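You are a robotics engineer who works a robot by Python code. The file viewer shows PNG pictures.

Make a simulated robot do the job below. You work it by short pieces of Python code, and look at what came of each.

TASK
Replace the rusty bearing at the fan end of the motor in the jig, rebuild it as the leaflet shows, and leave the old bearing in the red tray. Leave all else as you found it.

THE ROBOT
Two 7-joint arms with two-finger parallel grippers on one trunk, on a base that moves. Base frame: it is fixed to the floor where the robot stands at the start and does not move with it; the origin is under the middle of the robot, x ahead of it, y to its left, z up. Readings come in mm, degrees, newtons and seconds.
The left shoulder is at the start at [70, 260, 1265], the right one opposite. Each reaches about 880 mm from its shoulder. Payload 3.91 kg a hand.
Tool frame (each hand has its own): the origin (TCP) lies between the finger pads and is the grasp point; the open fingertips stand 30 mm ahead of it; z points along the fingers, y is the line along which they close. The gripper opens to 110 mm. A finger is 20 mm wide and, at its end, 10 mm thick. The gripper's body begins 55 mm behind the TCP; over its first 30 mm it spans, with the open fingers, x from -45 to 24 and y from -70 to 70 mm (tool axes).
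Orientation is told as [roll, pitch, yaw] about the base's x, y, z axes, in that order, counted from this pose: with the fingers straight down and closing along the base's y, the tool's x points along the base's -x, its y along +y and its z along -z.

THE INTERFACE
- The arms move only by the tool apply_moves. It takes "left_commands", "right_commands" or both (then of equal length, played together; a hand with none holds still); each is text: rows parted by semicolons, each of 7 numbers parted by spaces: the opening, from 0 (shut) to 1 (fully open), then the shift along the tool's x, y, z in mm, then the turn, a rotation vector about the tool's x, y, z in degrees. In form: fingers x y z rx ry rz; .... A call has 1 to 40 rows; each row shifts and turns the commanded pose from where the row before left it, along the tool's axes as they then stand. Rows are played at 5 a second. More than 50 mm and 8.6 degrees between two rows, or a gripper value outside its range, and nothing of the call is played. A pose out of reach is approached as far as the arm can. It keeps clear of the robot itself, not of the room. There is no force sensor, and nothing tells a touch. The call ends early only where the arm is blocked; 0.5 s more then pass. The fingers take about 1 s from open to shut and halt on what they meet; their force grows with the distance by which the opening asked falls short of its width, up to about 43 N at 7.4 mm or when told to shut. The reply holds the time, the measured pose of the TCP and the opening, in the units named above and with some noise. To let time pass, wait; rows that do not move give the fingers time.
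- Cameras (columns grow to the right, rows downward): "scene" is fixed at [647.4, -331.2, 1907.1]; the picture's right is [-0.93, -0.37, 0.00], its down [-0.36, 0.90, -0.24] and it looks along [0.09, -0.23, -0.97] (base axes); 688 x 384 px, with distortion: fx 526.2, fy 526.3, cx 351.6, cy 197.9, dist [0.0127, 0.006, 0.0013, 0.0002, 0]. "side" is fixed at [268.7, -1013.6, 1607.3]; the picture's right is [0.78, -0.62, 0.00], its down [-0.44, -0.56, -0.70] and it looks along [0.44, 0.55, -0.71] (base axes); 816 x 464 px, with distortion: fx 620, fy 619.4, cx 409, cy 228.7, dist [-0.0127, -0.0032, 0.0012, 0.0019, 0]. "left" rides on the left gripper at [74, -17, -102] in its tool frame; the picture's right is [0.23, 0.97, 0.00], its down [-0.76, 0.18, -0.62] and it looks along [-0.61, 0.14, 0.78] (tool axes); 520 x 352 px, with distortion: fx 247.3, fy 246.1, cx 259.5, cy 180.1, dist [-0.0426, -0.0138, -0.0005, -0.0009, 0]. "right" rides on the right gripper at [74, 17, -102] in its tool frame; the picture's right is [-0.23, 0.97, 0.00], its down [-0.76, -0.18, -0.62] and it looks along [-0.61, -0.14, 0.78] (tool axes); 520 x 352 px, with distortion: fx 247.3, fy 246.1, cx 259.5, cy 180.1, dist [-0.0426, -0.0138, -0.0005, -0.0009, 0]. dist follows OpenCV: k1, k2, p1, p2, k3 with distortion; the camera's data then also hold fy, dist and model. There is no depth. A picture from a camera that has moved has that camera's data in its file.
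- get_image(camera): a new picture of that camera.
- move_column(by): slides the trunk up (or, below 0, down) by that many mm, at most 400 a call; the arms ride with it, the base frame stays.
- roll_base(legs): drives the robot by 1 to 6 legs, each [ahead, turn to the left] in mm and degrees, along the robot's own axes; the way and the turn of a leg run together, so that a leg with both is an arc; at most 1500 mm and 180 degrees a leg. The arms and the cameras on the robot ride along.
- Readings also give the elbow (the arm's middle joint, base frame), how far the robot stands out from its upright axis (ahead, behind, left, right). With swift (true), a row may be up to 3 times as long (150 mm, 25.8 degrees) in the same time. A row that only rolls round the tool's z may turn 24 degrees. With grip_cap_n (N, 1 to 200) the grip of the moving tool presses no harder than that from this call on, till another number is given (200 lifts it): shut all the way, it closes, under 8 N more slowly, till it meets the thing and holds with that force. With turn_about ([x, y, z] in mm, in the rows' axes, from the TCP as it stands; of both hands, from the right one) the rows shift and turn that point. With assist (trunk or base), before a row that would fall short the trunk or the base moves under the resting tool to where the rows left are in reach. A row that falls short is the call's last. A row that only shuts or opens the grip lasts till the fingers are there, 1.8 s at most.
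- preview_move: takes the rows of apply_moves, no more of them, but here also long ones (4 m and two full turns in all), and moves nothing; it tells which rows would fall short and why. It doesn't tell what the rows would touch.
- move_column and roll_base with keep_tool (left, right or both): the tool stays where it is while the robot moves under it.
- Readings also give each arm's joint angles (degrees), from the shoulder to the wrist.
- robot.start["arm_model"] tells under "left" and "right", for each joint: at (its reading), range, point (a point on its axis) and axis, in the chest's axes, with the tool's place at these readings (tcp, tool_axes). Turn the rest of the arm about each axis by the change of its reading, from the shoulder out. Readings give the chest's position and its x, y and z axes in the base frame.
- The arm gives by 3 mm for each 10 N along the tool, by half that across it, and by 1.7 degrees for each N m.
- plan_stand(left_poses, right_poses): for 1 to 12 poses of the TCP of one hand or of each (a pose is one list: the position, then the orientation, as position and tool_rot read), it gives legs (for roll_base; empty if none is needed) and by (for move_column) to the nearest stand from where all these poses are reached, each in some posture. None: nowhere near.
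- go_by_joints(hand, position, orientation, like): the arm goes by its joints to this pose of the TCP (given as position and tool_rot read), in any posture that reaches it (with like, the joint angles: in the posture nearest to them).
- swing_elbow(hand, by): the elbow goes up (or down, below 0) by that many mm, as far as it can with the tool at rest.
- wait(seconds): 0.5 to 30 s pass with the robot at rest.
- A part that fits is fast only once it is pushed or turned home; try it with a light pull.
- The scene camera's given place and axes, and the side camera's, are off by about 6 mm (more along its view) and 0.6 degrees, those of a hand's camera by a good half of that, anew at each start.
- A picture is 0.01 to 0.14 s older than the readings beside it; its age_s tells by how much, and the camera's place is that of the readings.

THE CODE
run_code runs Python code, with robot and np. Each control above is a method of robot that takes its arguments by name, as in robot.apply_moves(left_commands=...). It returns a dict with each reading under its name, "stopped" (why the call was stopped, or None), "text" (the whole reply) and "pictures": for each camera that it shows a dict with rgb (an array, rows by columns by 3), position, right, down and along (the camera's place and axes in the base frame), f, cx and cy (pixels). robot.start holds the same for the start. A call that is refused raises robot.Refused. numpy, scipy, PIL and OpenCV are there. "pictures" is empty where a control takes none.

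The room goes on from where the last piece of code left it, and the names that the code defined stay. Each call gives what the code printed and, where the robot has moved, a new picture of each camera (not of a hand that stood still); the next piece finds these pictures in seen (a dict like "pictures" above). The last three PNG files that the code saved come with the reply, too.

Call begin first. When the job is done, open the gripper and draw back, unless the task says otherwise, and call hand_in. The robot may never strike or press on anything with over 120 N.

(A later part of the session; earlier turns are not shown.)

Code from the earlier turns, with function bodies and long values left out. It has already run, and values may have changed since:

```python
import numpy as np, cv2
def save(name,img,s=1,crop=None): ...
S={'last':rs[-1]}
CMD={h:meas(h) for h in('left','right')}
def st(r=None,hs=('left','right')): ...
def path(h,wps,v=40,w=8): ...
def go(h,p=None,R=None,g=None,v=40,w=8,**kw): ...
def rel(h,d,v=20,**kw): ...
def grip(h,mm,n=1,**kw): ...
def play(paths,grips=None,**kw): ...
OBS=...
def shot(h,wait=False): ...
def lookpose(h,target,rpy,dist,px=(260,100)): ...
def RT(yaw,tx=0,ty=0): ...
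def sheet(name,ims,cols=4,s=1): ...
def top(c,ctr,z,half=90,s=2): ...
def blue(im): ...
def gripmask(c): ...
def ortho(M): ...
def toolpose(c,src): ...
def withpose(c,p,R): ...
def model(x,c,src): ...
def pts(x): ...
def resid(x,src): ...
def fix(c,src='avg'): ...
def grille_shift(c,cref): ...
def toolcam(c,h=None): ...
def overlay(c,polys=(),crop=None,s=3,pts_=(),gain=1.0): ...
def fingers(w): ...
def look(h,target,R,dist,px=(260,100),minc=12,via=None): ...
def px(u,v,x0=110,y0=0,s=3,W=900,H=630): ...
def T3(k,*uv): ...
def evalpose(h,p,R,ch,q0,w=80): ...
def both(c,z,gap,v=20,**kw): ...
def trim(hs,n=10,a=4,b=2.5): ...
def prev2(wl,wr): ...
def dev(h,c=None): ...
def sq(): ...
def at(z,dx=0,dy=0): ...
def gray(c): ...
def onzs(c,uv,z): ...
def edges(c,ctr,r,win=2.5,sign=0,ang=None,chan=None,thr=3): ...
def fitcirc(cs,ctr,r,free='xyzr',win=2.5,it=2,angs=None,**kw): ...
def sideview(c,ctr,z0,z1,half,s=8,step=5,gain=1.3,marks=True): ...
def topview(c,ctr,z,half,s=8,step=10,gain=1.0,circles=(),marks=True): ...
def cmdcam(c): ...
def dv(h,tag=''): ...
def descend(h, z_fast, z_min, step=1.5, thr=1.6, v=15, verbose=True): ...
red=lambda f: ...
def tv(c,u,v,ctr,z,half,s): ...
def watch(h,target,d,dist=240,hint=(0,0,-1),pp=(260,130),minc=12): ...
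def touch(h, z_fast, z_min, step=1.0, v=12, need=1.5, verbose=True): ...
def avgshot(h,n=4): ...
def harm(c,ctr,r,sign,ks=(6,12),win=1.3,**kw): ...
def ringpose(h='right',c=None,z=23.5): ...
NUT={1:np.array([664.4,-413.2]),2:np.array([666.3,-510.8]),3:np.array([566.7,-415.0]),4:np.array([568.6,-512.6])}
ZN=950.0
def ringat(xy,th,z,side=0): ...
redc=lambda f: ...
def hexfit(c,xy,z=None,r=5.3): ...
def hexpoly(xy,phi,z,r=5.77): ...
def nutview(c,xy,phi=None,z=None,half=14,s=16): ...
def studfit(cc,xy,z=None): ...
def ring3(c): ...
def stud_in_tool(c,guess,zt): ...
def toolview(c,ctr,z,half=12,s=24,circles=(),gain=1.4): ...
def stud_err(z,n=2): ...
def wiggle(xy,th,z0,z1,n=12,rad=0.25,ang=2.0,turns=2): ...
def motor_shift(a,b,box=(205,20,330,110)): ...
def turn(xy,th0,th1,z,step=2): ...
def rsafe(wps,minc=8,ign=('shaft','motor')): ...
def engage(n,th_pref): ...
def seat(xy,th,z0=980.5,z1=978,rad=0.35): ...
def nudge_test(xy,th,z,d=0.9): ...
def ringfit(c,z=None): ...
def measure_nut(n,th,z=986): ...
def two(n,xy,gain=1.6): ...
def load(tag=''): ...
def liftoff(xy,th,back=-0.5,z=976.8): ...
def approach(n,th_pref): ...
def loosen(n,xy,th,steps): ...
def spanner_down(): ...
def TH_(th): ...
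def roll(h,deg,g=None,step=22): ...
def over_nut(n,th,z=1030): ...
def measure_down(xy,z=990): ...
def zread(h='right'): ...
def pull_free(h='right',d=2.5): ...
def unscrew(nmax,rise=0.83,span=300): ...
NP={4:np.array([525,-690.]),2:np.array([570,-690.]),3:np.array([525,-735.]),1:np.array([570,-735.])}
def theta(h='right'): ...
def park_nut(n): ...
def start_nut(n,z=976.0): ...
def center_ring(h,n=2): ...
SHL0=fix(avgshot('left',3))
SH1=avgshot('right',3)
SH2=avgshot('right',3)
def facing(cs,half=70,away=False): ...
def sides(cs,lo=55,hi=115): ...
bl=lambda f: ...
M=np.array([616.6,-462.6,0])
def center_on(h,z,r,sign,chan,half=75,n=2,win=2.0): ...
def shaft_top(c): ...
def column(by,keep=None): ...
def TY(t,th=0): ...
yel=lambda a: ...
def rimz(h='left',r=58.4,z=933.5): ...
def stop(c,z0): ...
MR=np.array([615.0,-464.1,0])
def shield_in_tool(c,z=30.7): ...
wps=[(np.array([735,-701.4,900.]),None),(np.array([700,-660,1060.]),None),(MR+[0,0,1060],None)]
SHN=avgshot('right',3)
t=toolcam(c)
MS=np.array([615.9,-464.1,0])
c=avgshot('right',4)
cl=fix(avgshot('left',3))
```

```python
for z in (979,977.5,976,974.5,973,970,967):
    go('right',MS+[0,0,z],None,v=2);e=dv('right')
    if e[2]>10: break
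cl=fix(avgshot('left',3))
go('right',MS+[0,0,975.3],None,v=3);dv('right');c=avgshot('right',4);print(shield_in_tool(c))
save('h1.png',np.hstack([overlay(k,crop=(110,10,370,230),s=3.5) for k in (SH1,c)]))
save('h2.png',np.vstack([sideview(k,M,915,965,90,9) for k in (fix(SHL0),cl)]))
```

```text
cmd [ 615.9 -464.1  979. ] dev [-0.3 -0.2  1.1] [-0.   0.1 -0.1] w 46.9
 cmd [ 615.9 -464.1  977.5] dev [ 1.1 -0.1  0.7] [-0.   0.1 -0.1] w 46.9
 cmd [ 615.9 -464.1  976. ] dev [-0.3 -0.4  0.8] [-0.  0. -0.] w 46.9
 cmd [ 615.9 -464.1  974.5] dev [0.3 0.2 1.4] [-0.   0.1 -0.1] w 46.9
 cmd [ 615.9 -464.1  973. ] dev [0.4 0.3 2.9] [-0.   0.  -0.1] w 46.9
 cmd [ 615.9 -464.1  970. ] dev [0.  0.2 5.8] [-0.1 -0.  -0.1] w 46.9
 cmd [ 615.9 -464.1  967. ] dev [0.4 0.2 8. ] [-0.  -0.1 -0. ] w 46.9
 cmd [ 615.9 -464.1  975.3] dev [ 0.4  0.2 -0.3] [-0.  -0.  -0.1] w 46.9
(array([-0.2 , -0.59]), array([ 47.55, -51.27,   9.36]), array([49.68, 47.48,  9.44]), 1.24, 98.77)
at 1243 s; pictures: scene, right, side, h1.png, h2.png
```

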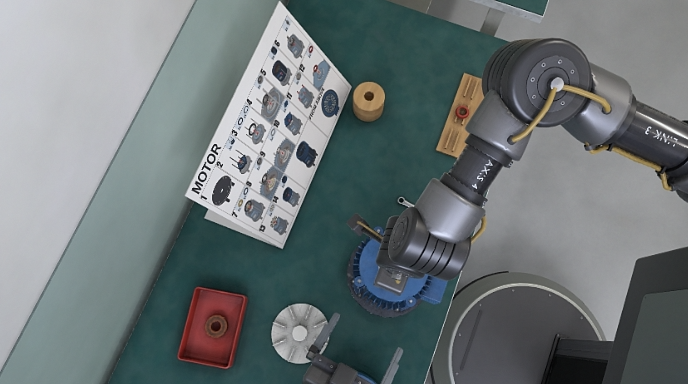

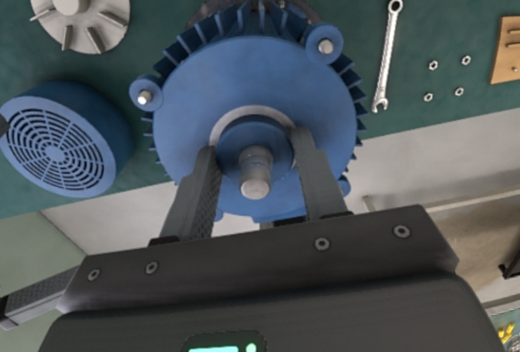

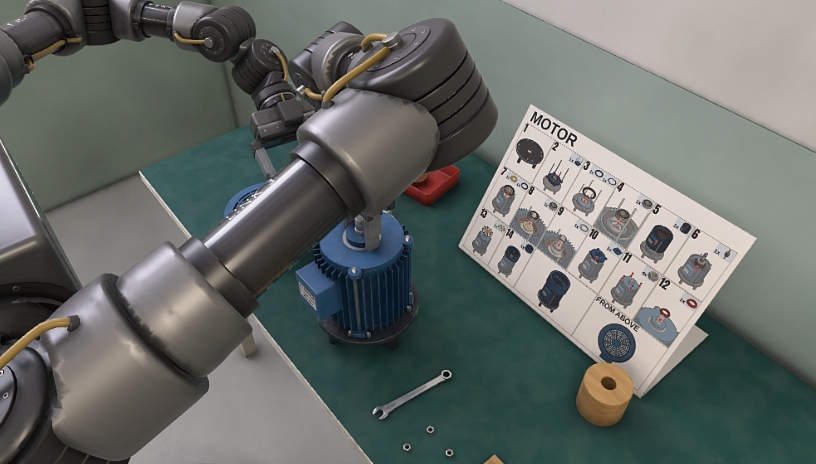

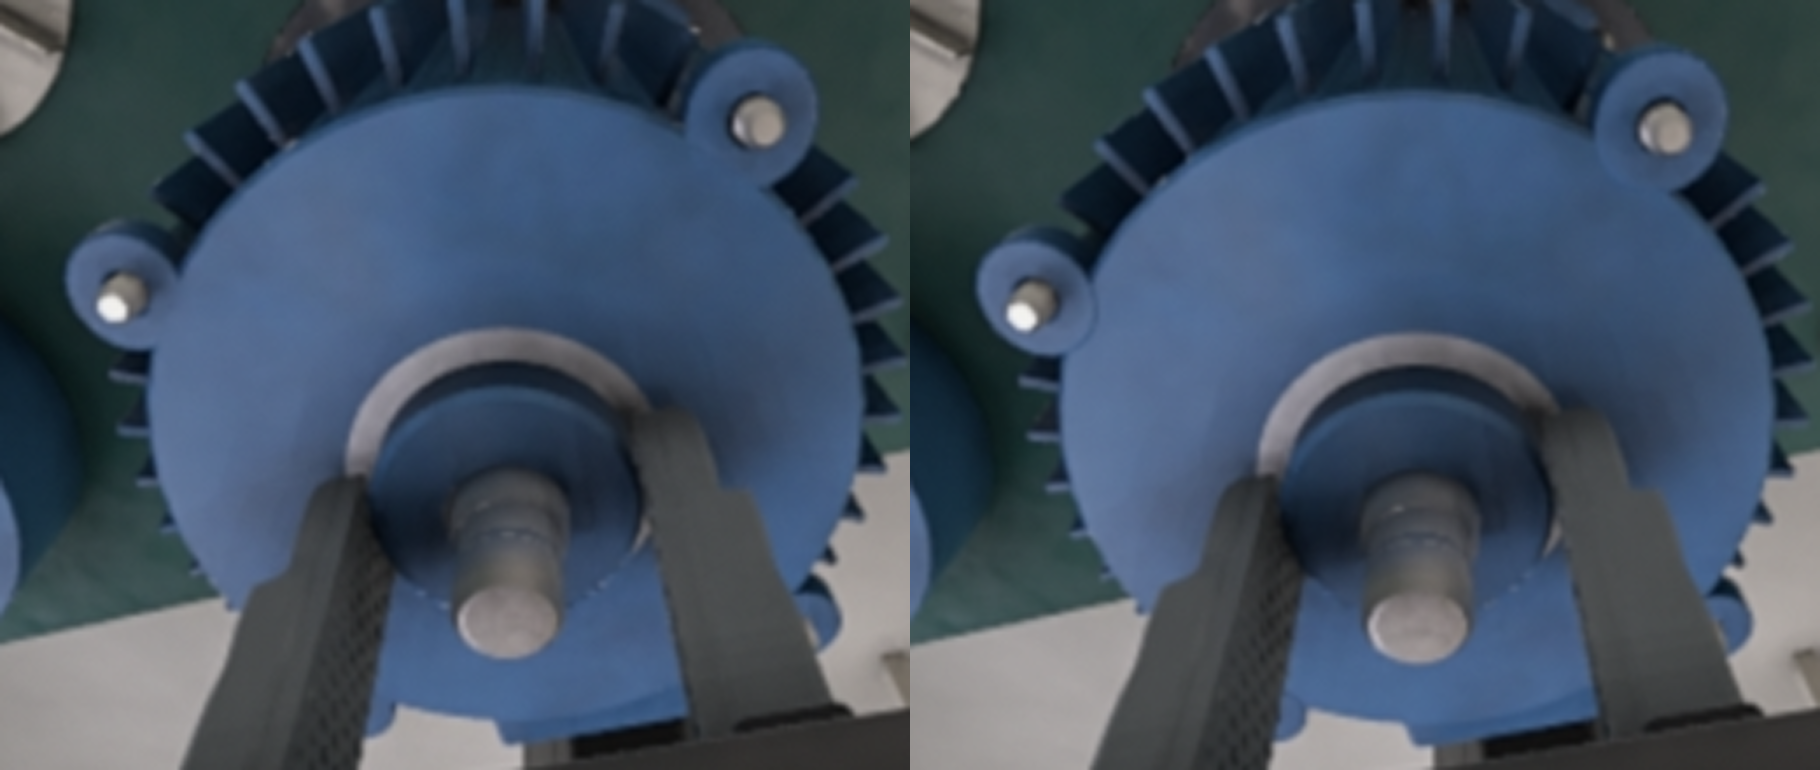

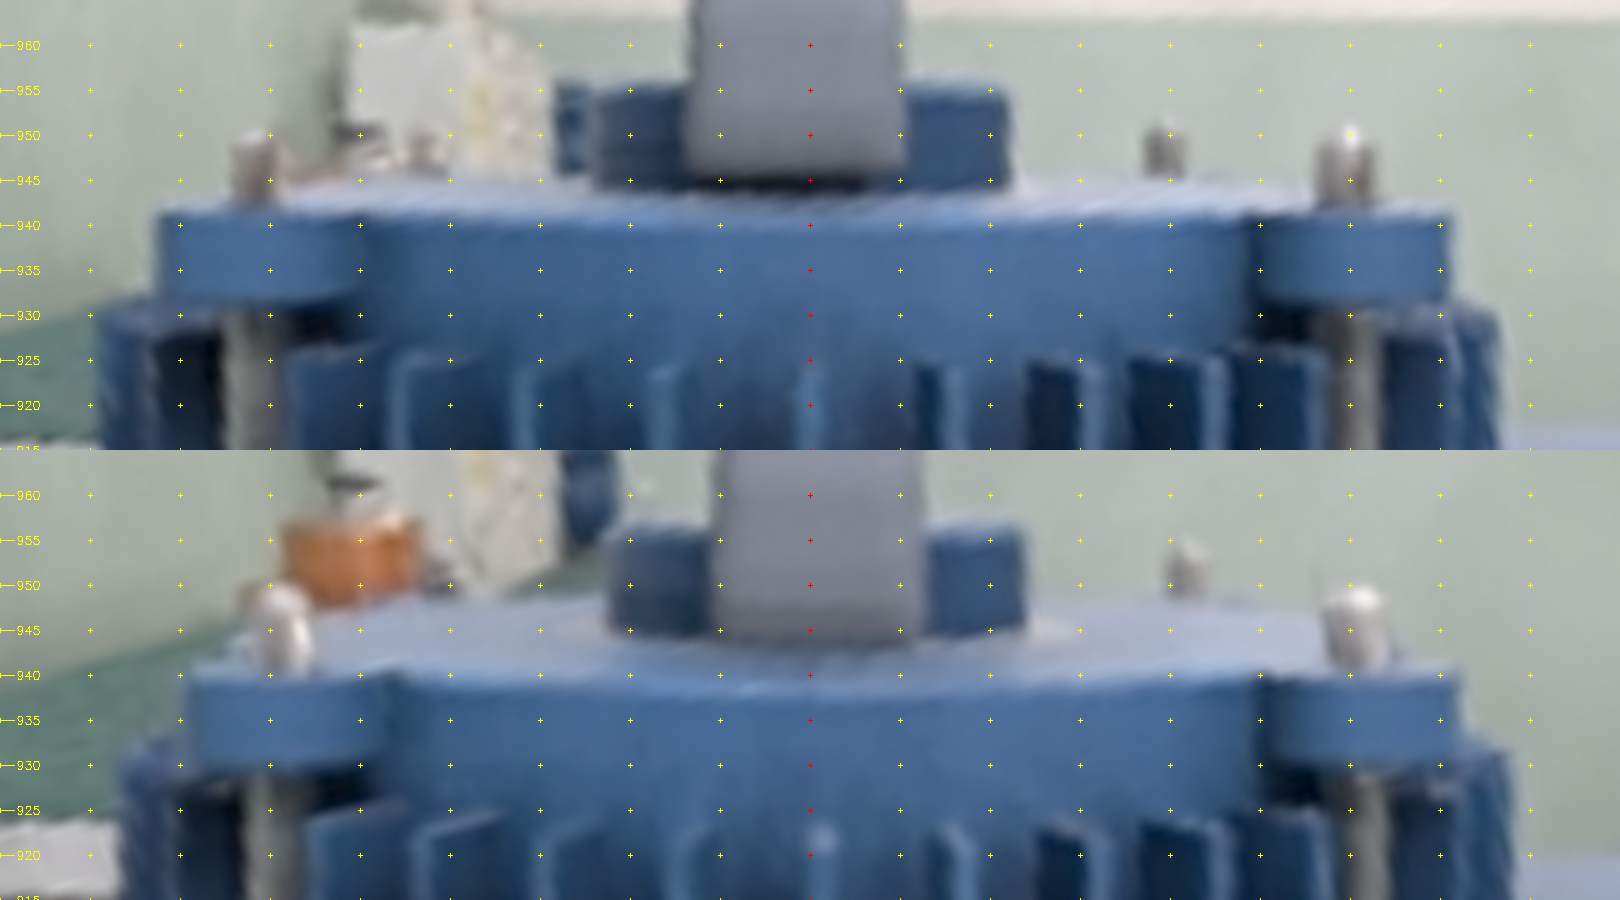

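```python
z0=zread();go('right',MS+[0,0,977.2],None,v=1.5);z1=zread();print('pull rise',z1-z0);c1=avgshot('right',3)
go('right',MS+[0,0,966],None,v=3);dv('right');go('right',MS+[0,0,975.0],None,v=3);dv('right')
grip('right',57,3);go('right',MS+[0,0,995],None,v=6);go('right',MS+[0,0,1035],None,v=15)
print(center_ring('right')[0])
cl=fix(avgshot('left',3));save('h3.png',sideview(cl,M,915,990,90,9))
```

```text
pull rise 1.7204586637942612
 cmd [ 615.9 -464.1  966. ] dev [0.5 0.3 9.7] [-0.1  0.  -0. ] w 46.9
 cmd [ 615.9 -464.1  975. ] dev [0.5 0.3 0.6] [-0.1 -0.1 -0.1] w 46.9
(array([ 616.97, -463.2 ,  945.1 ,   29.  ]), 0.11, 31)
at 1250 s; pictures: scene, right, side, h3.png
```

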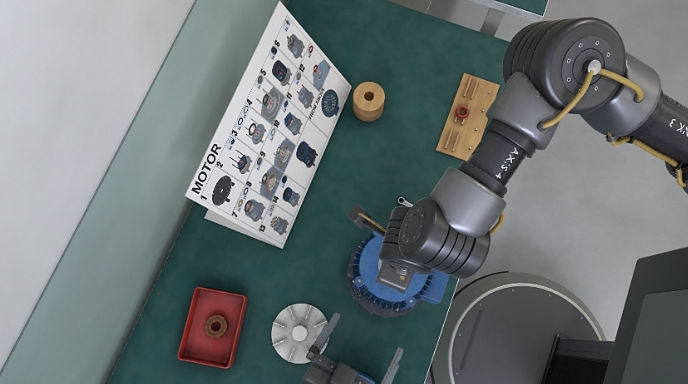

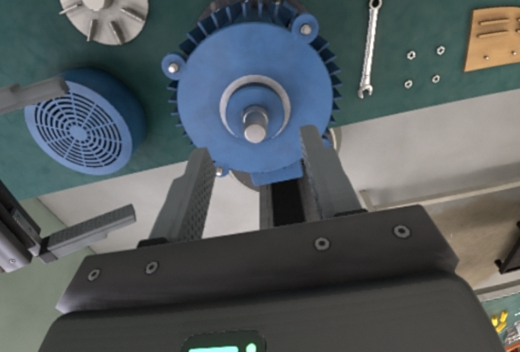

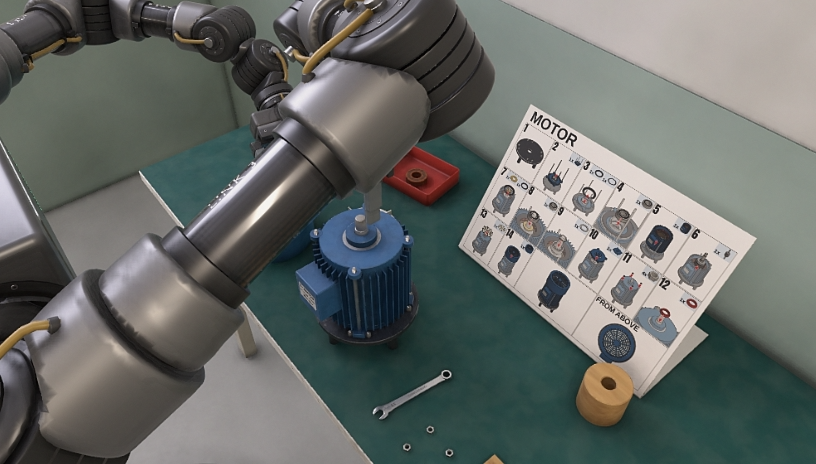

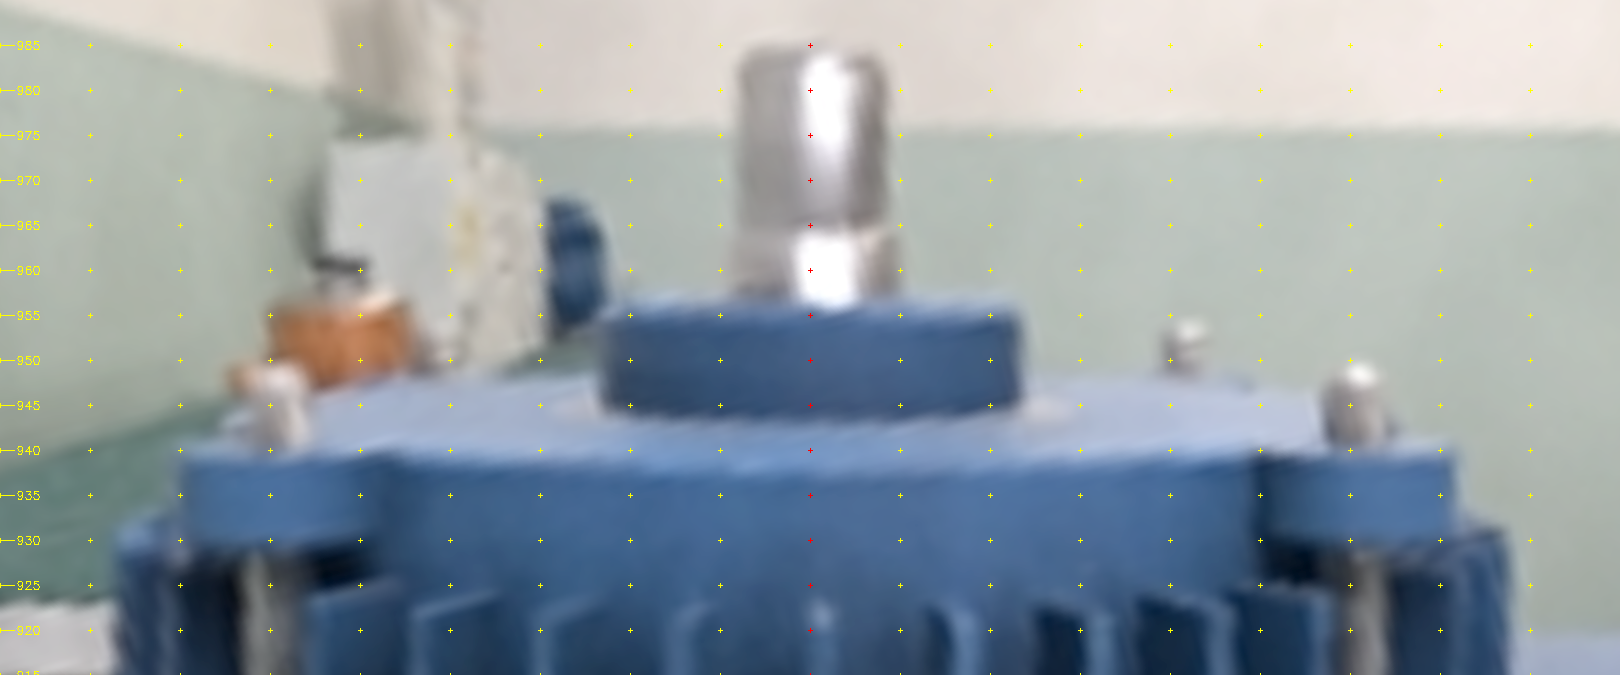

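```python
print(NP,ZN)
def pick_nut(n):
    R=TH_(0);p=np.r_[NP[n],0]-R@np.array([62,18,0]);p0=CMD['right'][0].copy();p0[2]=max(p0[2],1030)
    wps=[(p0,None),(np.r_[NP[n],1030],R),(np.r_[NP[n],850],R),(p+[0,0,790],R)];rsafe(wps);play({'right':path('right',wps,v=35)},{'right':18/110})
    cc=cmdcam(avgshot('right',3));hx=hexfit(cc,NP[n],745);print('nut',n,hx);im=nutview(cc,hx[0],hx[1],745,half=15,s=14)
    xy=hx[0].copy();phi=(hx[1]+30)%60-30
    go('right',np.r_[xy,790],TH_(phi),v=20);go('right',np.r_[xy,779],None,v=4)
    c=avgshot('right',3)
    return xy,phi,[im,toolview(c,[0,-0.5],34,half=15,s=14,circles=(5,))],c
OBS.pop('shield',None)
xy,phi,ims,c=pick_nut(4)
save('i1.png',np.hstack(ims))
```

```text
{4: array([ 525., -690.]), 2: array([ 570., -690.]), 3: array([ 525., -735.]), 1: array([ 570., -735.])} 950.0
nut 4 (array([ 523.17, -690.21]), np.float64(0.6), np.float64(5.39), np.float64(0.273))
at 1259 s; pictures: scene, right, side, i1.png
```

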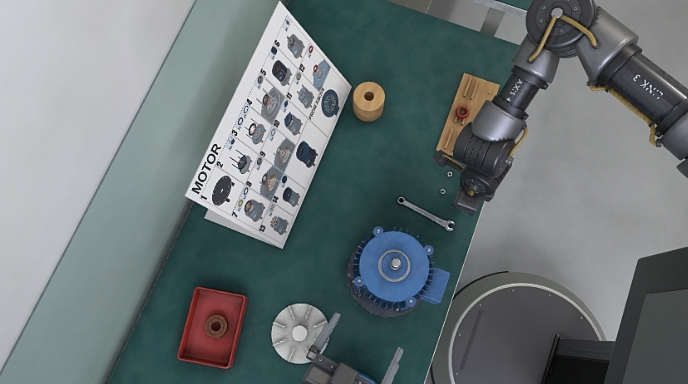

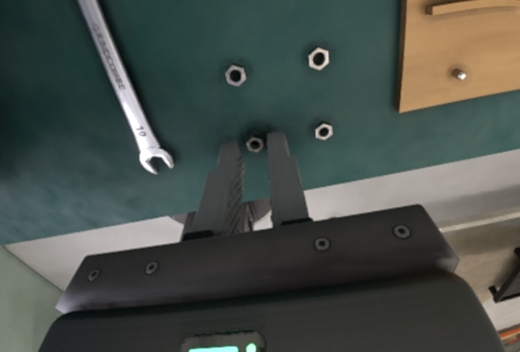

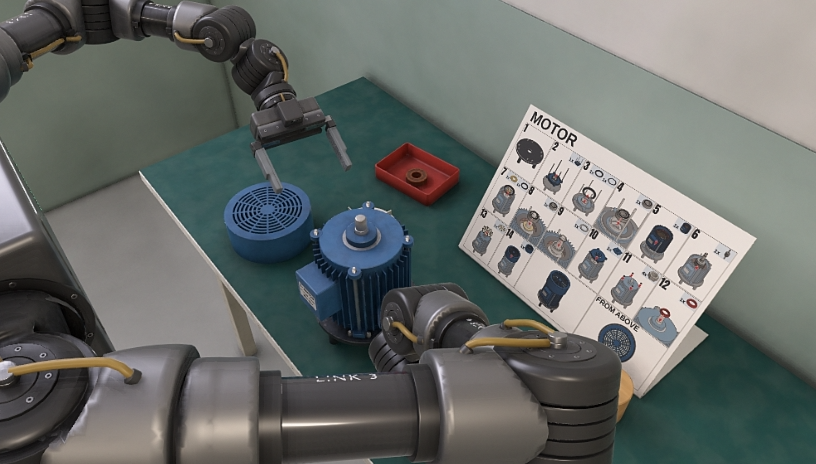

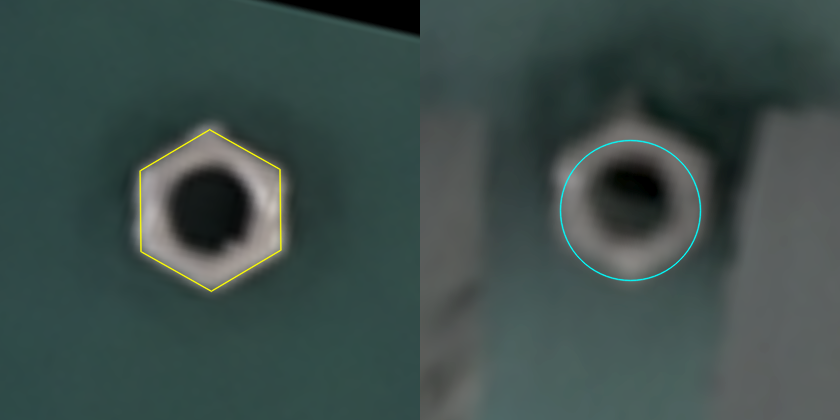

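```python
zc,hit=touch('right',773,767,step=0.7,v=4);print(zc,hit)
ZT=zc
go('right',np.r_[xy,ZT+1.0],None,v=2)
def nut_in_tool(c,z=26.0,g=(0,-0.5)):
    x,res,n=fitcirc(toolcam(c),[g[0],g[1],z],3.0,'xyr',sign=1,win=1.2,thr=1.5,it=3);return x[[0,1,3]],res,n
q7=S['last']['right_joint angles'][6];print(q7)
ims=[];obs=[]
for d in (0,90,-180,90):
    if d: roll('right',d)
    c=avgshot('right',3);o=nut_in_tool(c);print(round(theta(),1),o);obs.append(o[0][:2]);ims.append(toolview(c,[0,-0.5],26,half=10,s=20,circles=(3,5)))
save('i2.png',np.hstack(ims))
```

```text
touch [(773.0, 772.5), (772.3, 772.5), (771.6, 771.8), (770.9, 770.1), (770.2, 770.2), (769.5, 770.0), (768.8, 769.9)] True
771.2499999999999 True
-13.8
0.6 (array([1.43, 0.36, 3.04]), 0.01, 60)
90.6 (array([-0.01,  0.57,  3.08]), 0.11, 60)
-89.4 (array([ 0.22, -1.23,  3.1 ]), 0.09, 60)
0.6 (array([1.19, 0.28, 3.02]), 0.08, 60)
at 1270 s; pictures: scene, right, side, i2.png
```

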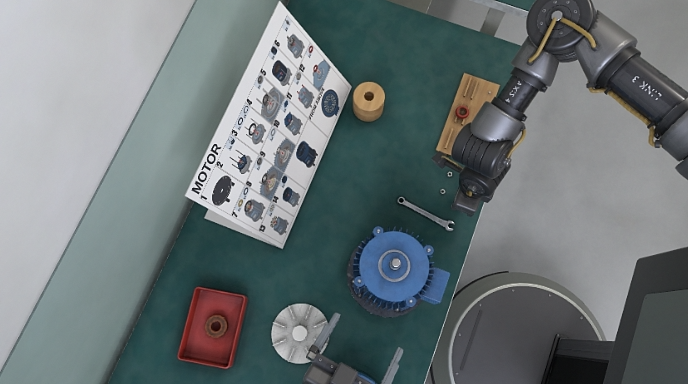

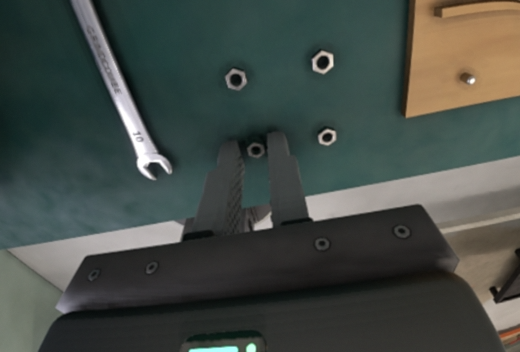

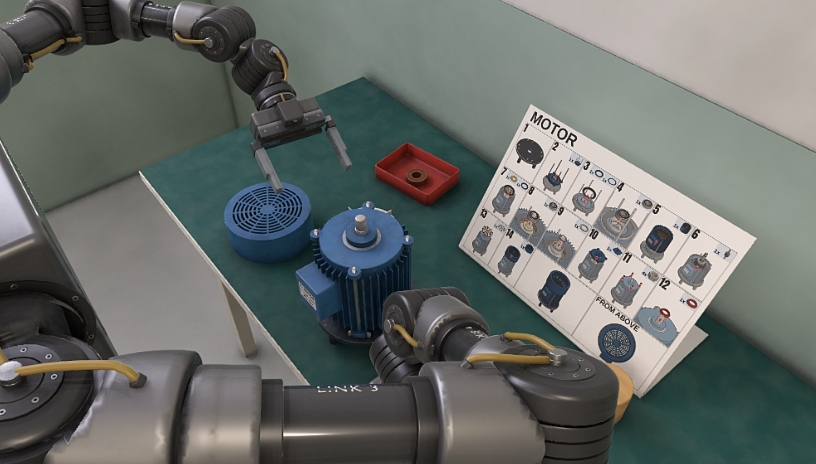

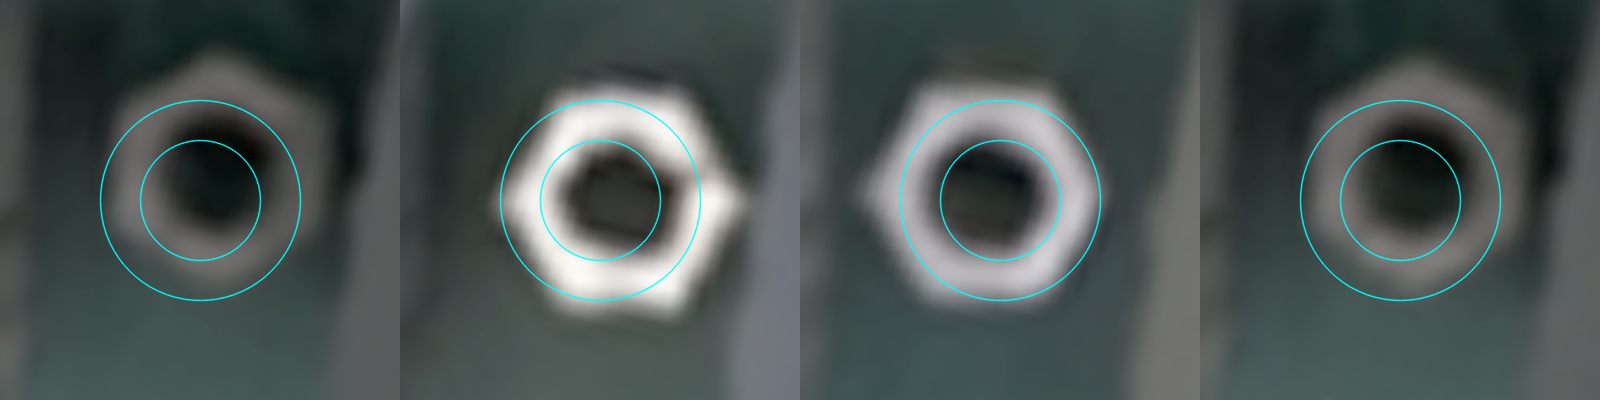

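```python
AX=np.array([0.1,-0.38])
def centre_nut(z,zt=26.0,tol=0.2,it=4):
    for k in range(it):
        c=avgshot('right',3);o=nut_in_tool(c,zt,AX);d=o[0][:2]-AX;print('  off',d.round(2),o[0][2],o[1:])
        if np.linalg.norm(d)<tol or np.linalg.norm(d)>2.5: break
        p,R=CMD['right'];p=p+R[:,:2]@d;p[2]=z;go('right',p,None,v=2)
    return d
d=centre_nut(ZT+1.0)
grip('right',0,1);dv('right');rel('right',[0,0,15],v=5)
NH=avgshot('right',4);print(nut_in_tool(NH,26,AX))
save('i3.png',toolview(NH,AX,26,half=10,s=25,circles=(3,5)))
```

```text
off [1.11 0.68] 3.05 (0.1, 60)
  off [ 0.52 -0.31] 3.02 (0.01, 60)
  off [-0.57  0.09] 3.0 (0.1, 60)
  off [-0.56  0.05] 3.01 (0.09, 60)
 cmd [ 523.7 -690.7  772.2] dev [ 1.4 -0.8 -0.7] [-0.1  0.1 -0.2] w 9.1
(array([-0.71, -0.47,  2.61]), 0.02, 43)
at 1276 s; pictures: scene, right, side, i3.png
```

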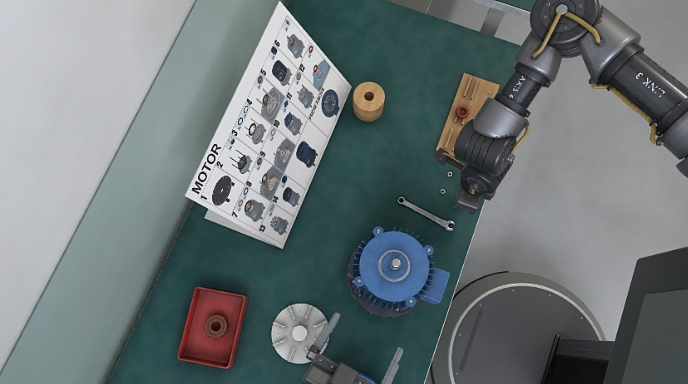

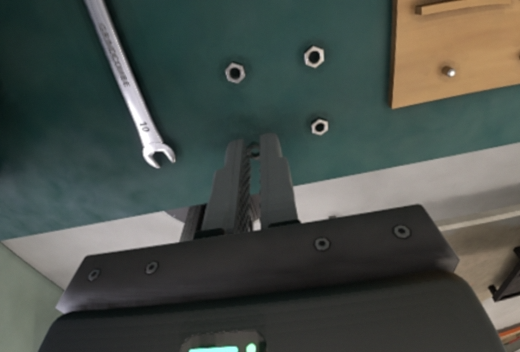

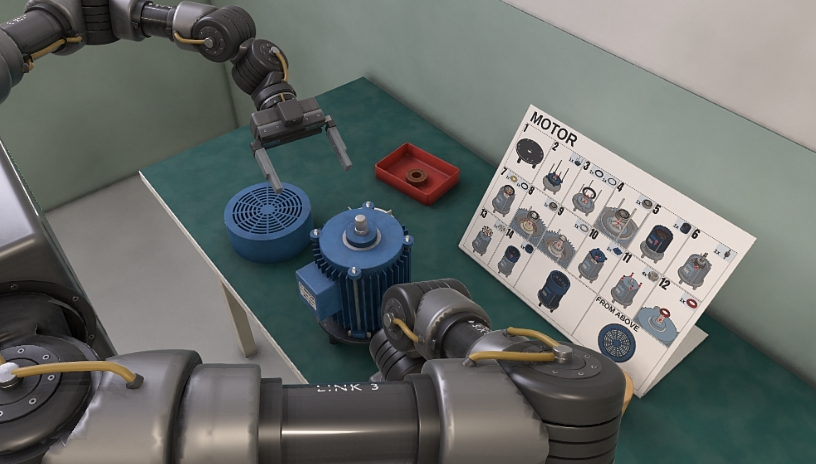

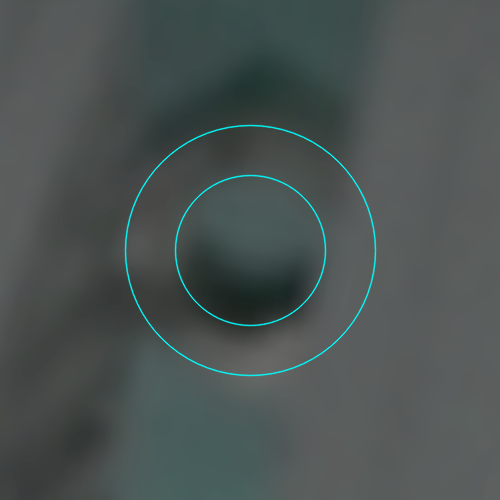

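```python
def ear_in_tool(c,g=None,half=48):
    zt=c['cmd'][0][2]-945.1+ZOFF;g=AX if g is None else g
    return fitcirc(toolcam(c),[g[0],g[1],zt],9.4,'xy',sign=0,win=2.2,thr=1.0,angs=[np.r_[-half:half+1:4]],it=3),zt
ZOFF=-0.3
def nut_over(n,th,z=987):
    p0=CMD['right'][0].copy();p0[2]=1030
    xy=NUT[n]+RO
    wps=[(p0,None),(np.r_[xy,1030],TH_(0))];rsafe(wps);play({'right':path('right',wps,v=35)})
    q7=S['last']['right_joint angles'][6];print('q7',q7,'range',q7-164,q7+164)
    roll('right',th);go('right',np.r_[xy,z+6],None,v=10);go('right',np.r_[xy,z],None,v=3)
    return xy
RO=np.array([-0.7,-1.0])
print(watch('left',np.r_[NUT[4],953],[0.35,-1,-0.03],290))
xy=nut_over(4,0)
c=avgshot('right',4);f,zt=ear_in_tool(c);print(f)
cl=fix(avgshot('left',4))
save('i4.png',np.hstack([toolview(c,AX,zt,half=14,s=22,circles=(3,9.4)),sideview(cl,NUT[4],938,966,14,22,gain=1.4)]))
```

```text
True
q7 12.8 range -151.2 176.8
(array([ 0.16,  1.19, 41.6 ,  9.4 ]), 0.18, 19)
at 1283 s; pictures: scene, right, left, side, i4.png
```

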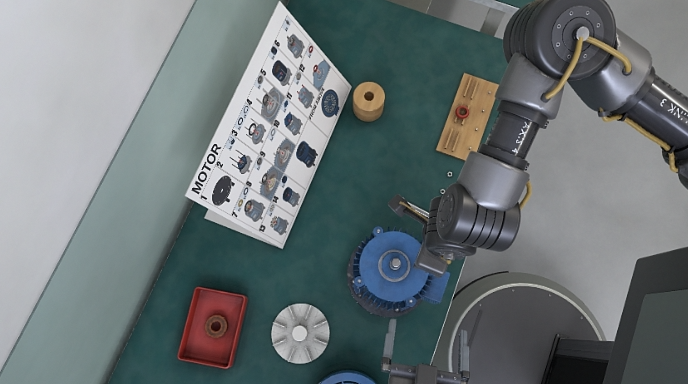

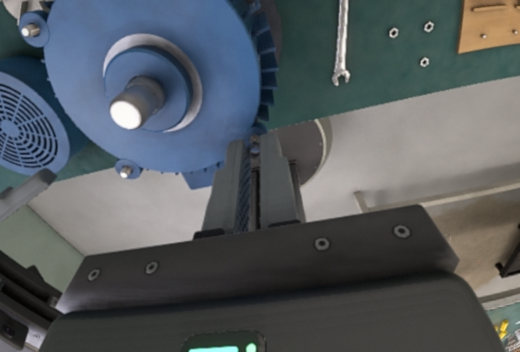

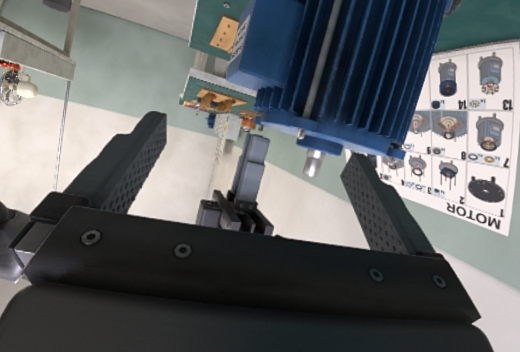

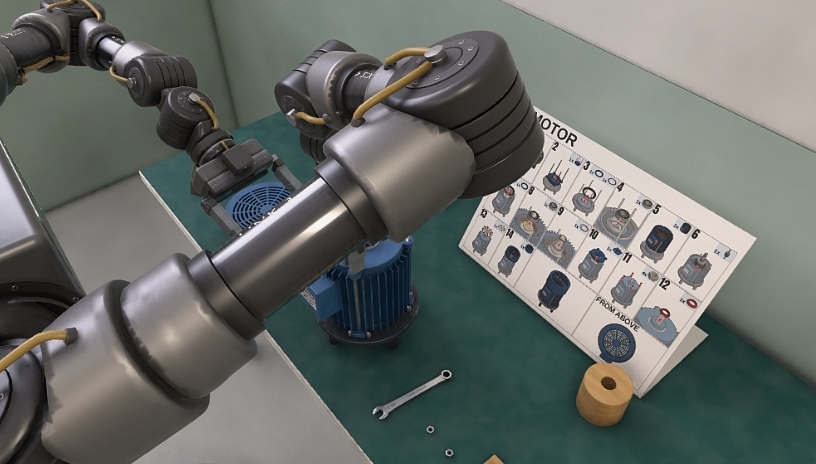

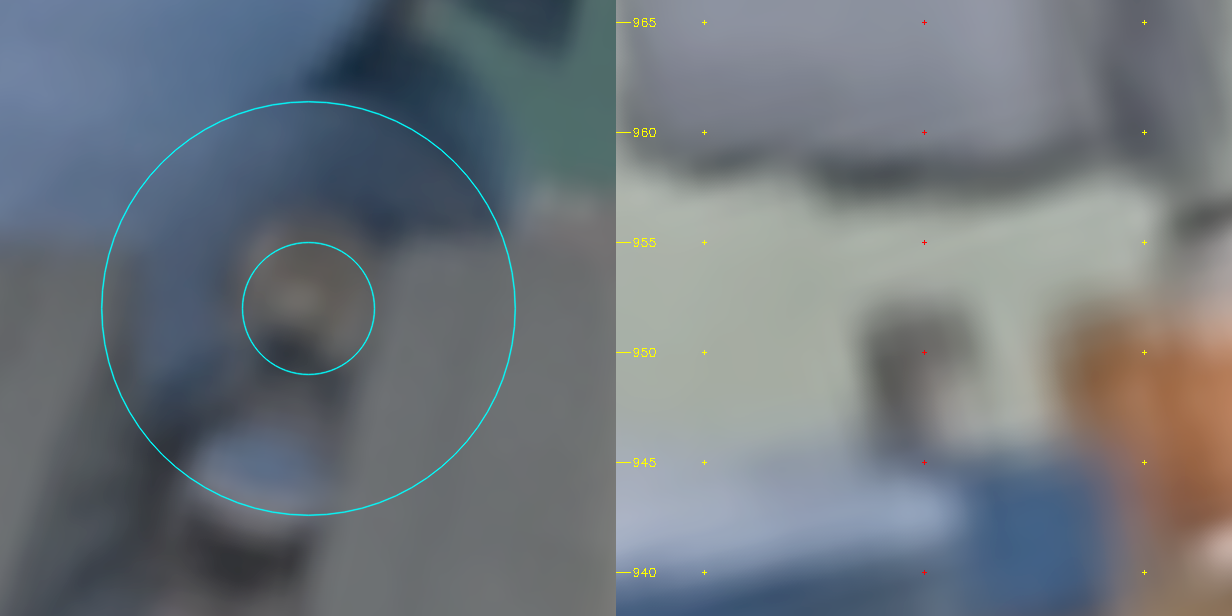

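```python
def ring_any(c,free='xy'):
    cc=cmdcam(c);d=np.array(cc['position'][:2])-M[:2];a=np.degrees(np.arctan2(d[1],d[0]))
    return fitcirc(cc,at(945.1),29,free,sign=-1,chan=red,angs=[a+np.r_[-75:76:4]],win=2.5)
print(ring_any(c),ring_any(c,'xyz'))
def viewdir(cl,xy): d=np.array(cl['position'][:2])-xy;return np.degrees(np.arctan2(d[1],d[0]))
th=viewdir(cl,NUT[4]);print(th);roll('right',th-theta())
c=avgshot('right',4);print(ring_any(c),ring_any(c,'xyz'));dv('right')
cl=fix(avgshot('left',6))
save('i5.png',np.hstack([topview(cmdcam(c),M,945.1,38.5,8,circles=(29,)),sideview(cl,NUT[4],938,966,14,22,gain=1.4)]))
```

```text
(array([ 616.17, -462.95,  945.1 ,   29.  ]), 0.1, 38) (array([ 616.22, -463.09,  945.66,   29.  ]), 0.09, 38)
109.57413538238573
(array([ 616.08, -463.57,  945.1 ,   29.  ]), 0.08, 38) (array([ 615.95, -463.49,  945.89,   29.  ]), 0.08, 38)
 cmd [ 567.9 -513.6  987. ] dev [ 0.3 -0.5  0.2] [ 0.1 -0.2 -0.3] w 9.0
at 1286 s; pictures: scene, right, side, i5.png
```

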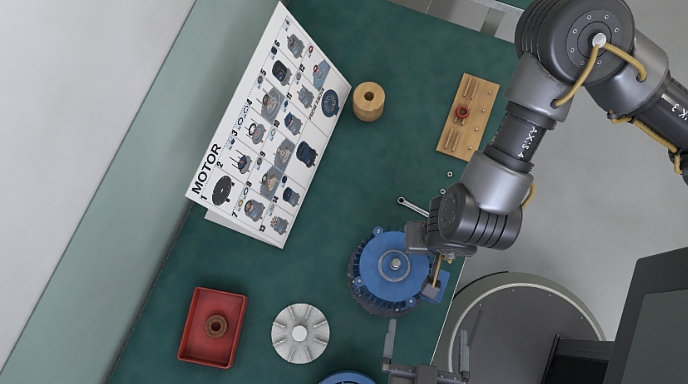

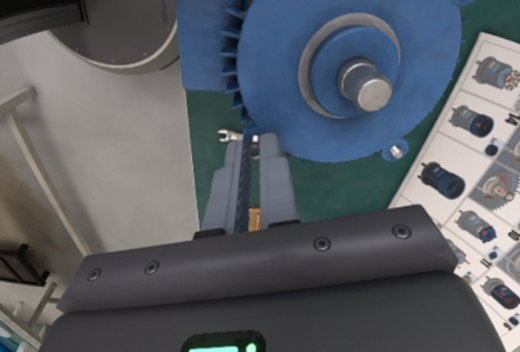

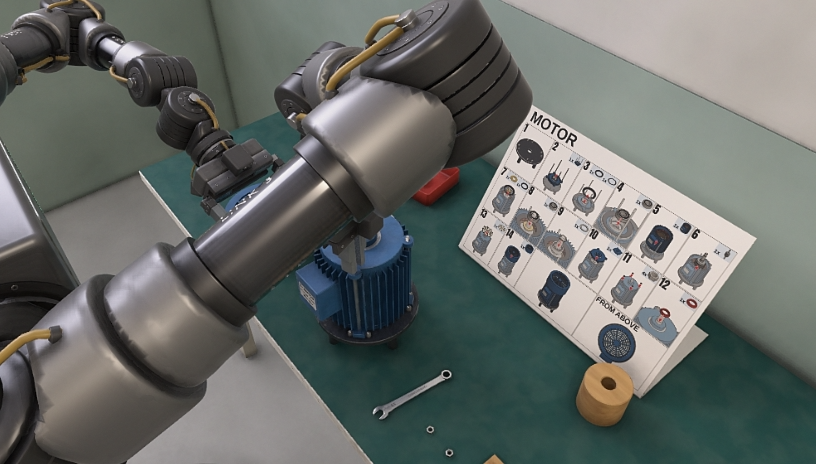

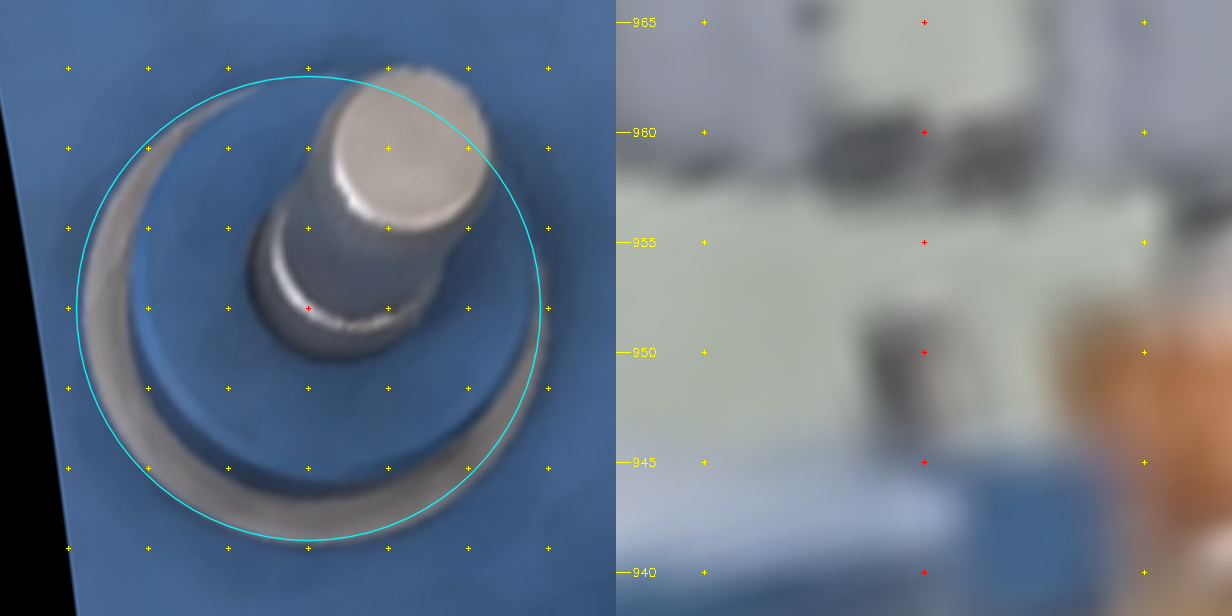

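```python
NC=np.mean([NUT[k] for k in NUT],0);print(NC)
xy=NUT[4]-NC+[616.1,-463.3]
roll('right',170-theta());go('right',np.r_[xy,985],None,v=2)
zc,hit=touch('right',983.5,977,step=0.6,v=2);print(zc,hit);dv('right')
cl=fix(avgshot('left',6));c=avgshot('right',3)
save('i6.png',np.hstack([toolview(c,AX,26,half=14,s=22,circles=(3,5)),sideview(cl,NUT[4],938,966,14,22,gain=1.4)]))
```

```text
[ 616.5 -462.9]
touch [(983.5, 983.8), (982.9, 982.1), (982.3, 982.2), (981.7, 982.2), (981.1, 981.5), (980.5, 981.5), (979.9, 981.5), (979.3, 981.5)] True
981.3999999999999 True
 cmd [ 568.2 -513.   979.3] dev [0.5 0.4 2.2] [ 0.2  0.  -0.3] w 9.0
at 1292 s; pictures: scene, right, side, i6.png
```

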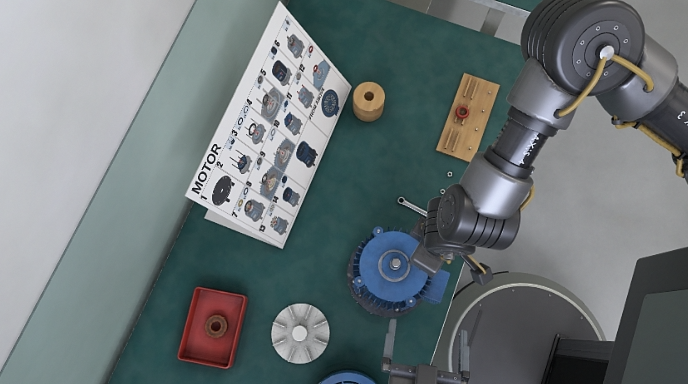

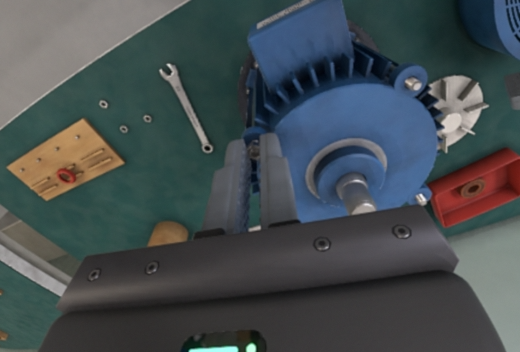

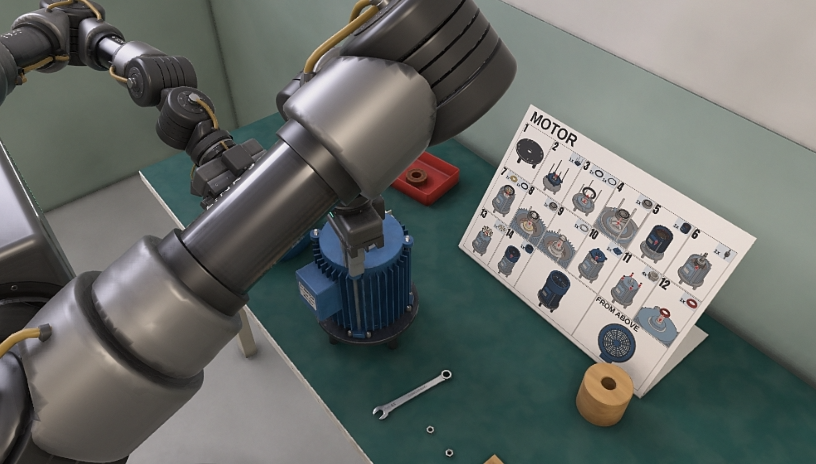

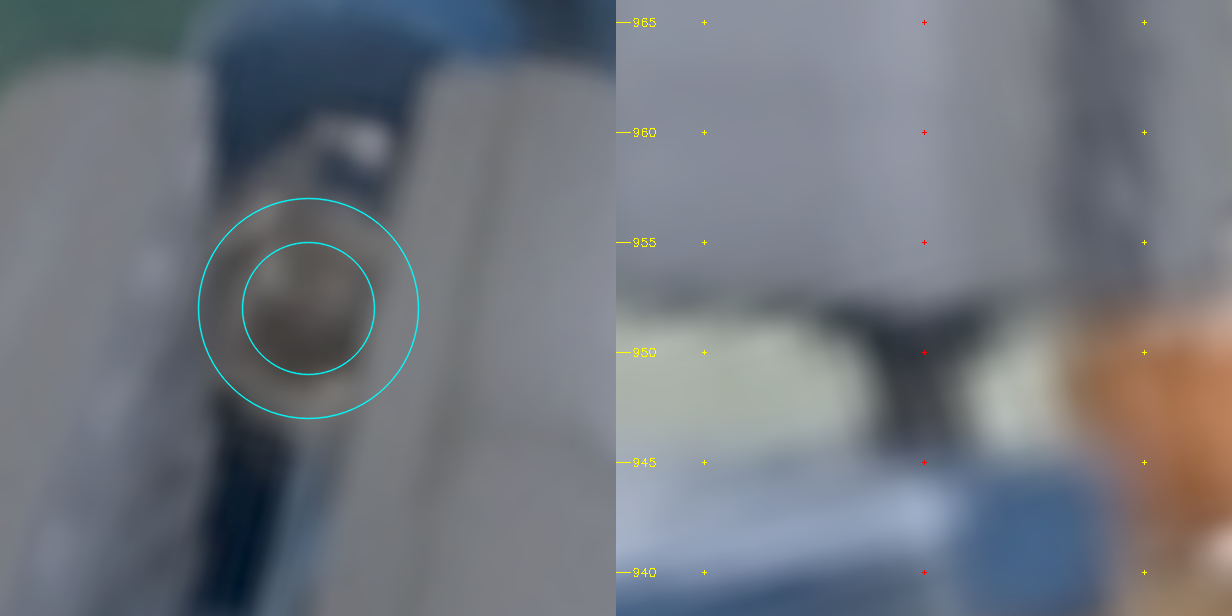

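```python
z0=zread()
for k in range(3):
    roll('right',-105,step=15);e=dv('right',str(round(theta())))
def pull_test(zc,d=2.0):
    p=CMD['right'][0].copy();p[2]=zc;go('right',p,None,v=2);z0=zread();go('right',p+[0,0,d],None,v=1.5);z1=zread();a=avgshot('left',3)
    go('right',p,None,v=2);return round(z0,2),round(z1,2),fix(a)
cl0=fix(avgshot('left',3))
z0,z1,cl=pull_test(980.5,2.5);print(z0,z1)
save('i7.png',np.hstack([sideview(k,NUT[4],938,966,14,22,gain=1.4) for k in (cl0,cl)]))
```

```text
65 cmd [ 568.2 -513.   979.3] dev [ 0.4 -0.7  1.8] [-0.2  0.1 -0. ] w 9.0
-40 cmd [ 568.2 -513.   979.3] dev [-0.3 -0.2  1.1] [-0.1 -0.1 -0.3] w 9.0
-145 cmd [ 568.2 -513.   979.3] dev [ 0.7 -0.1  0.8] [-0.2  0.1 -0.3] w 9.0
980.06 980.15
at 1300 s; pictures: scene, right, side, i7.png
```

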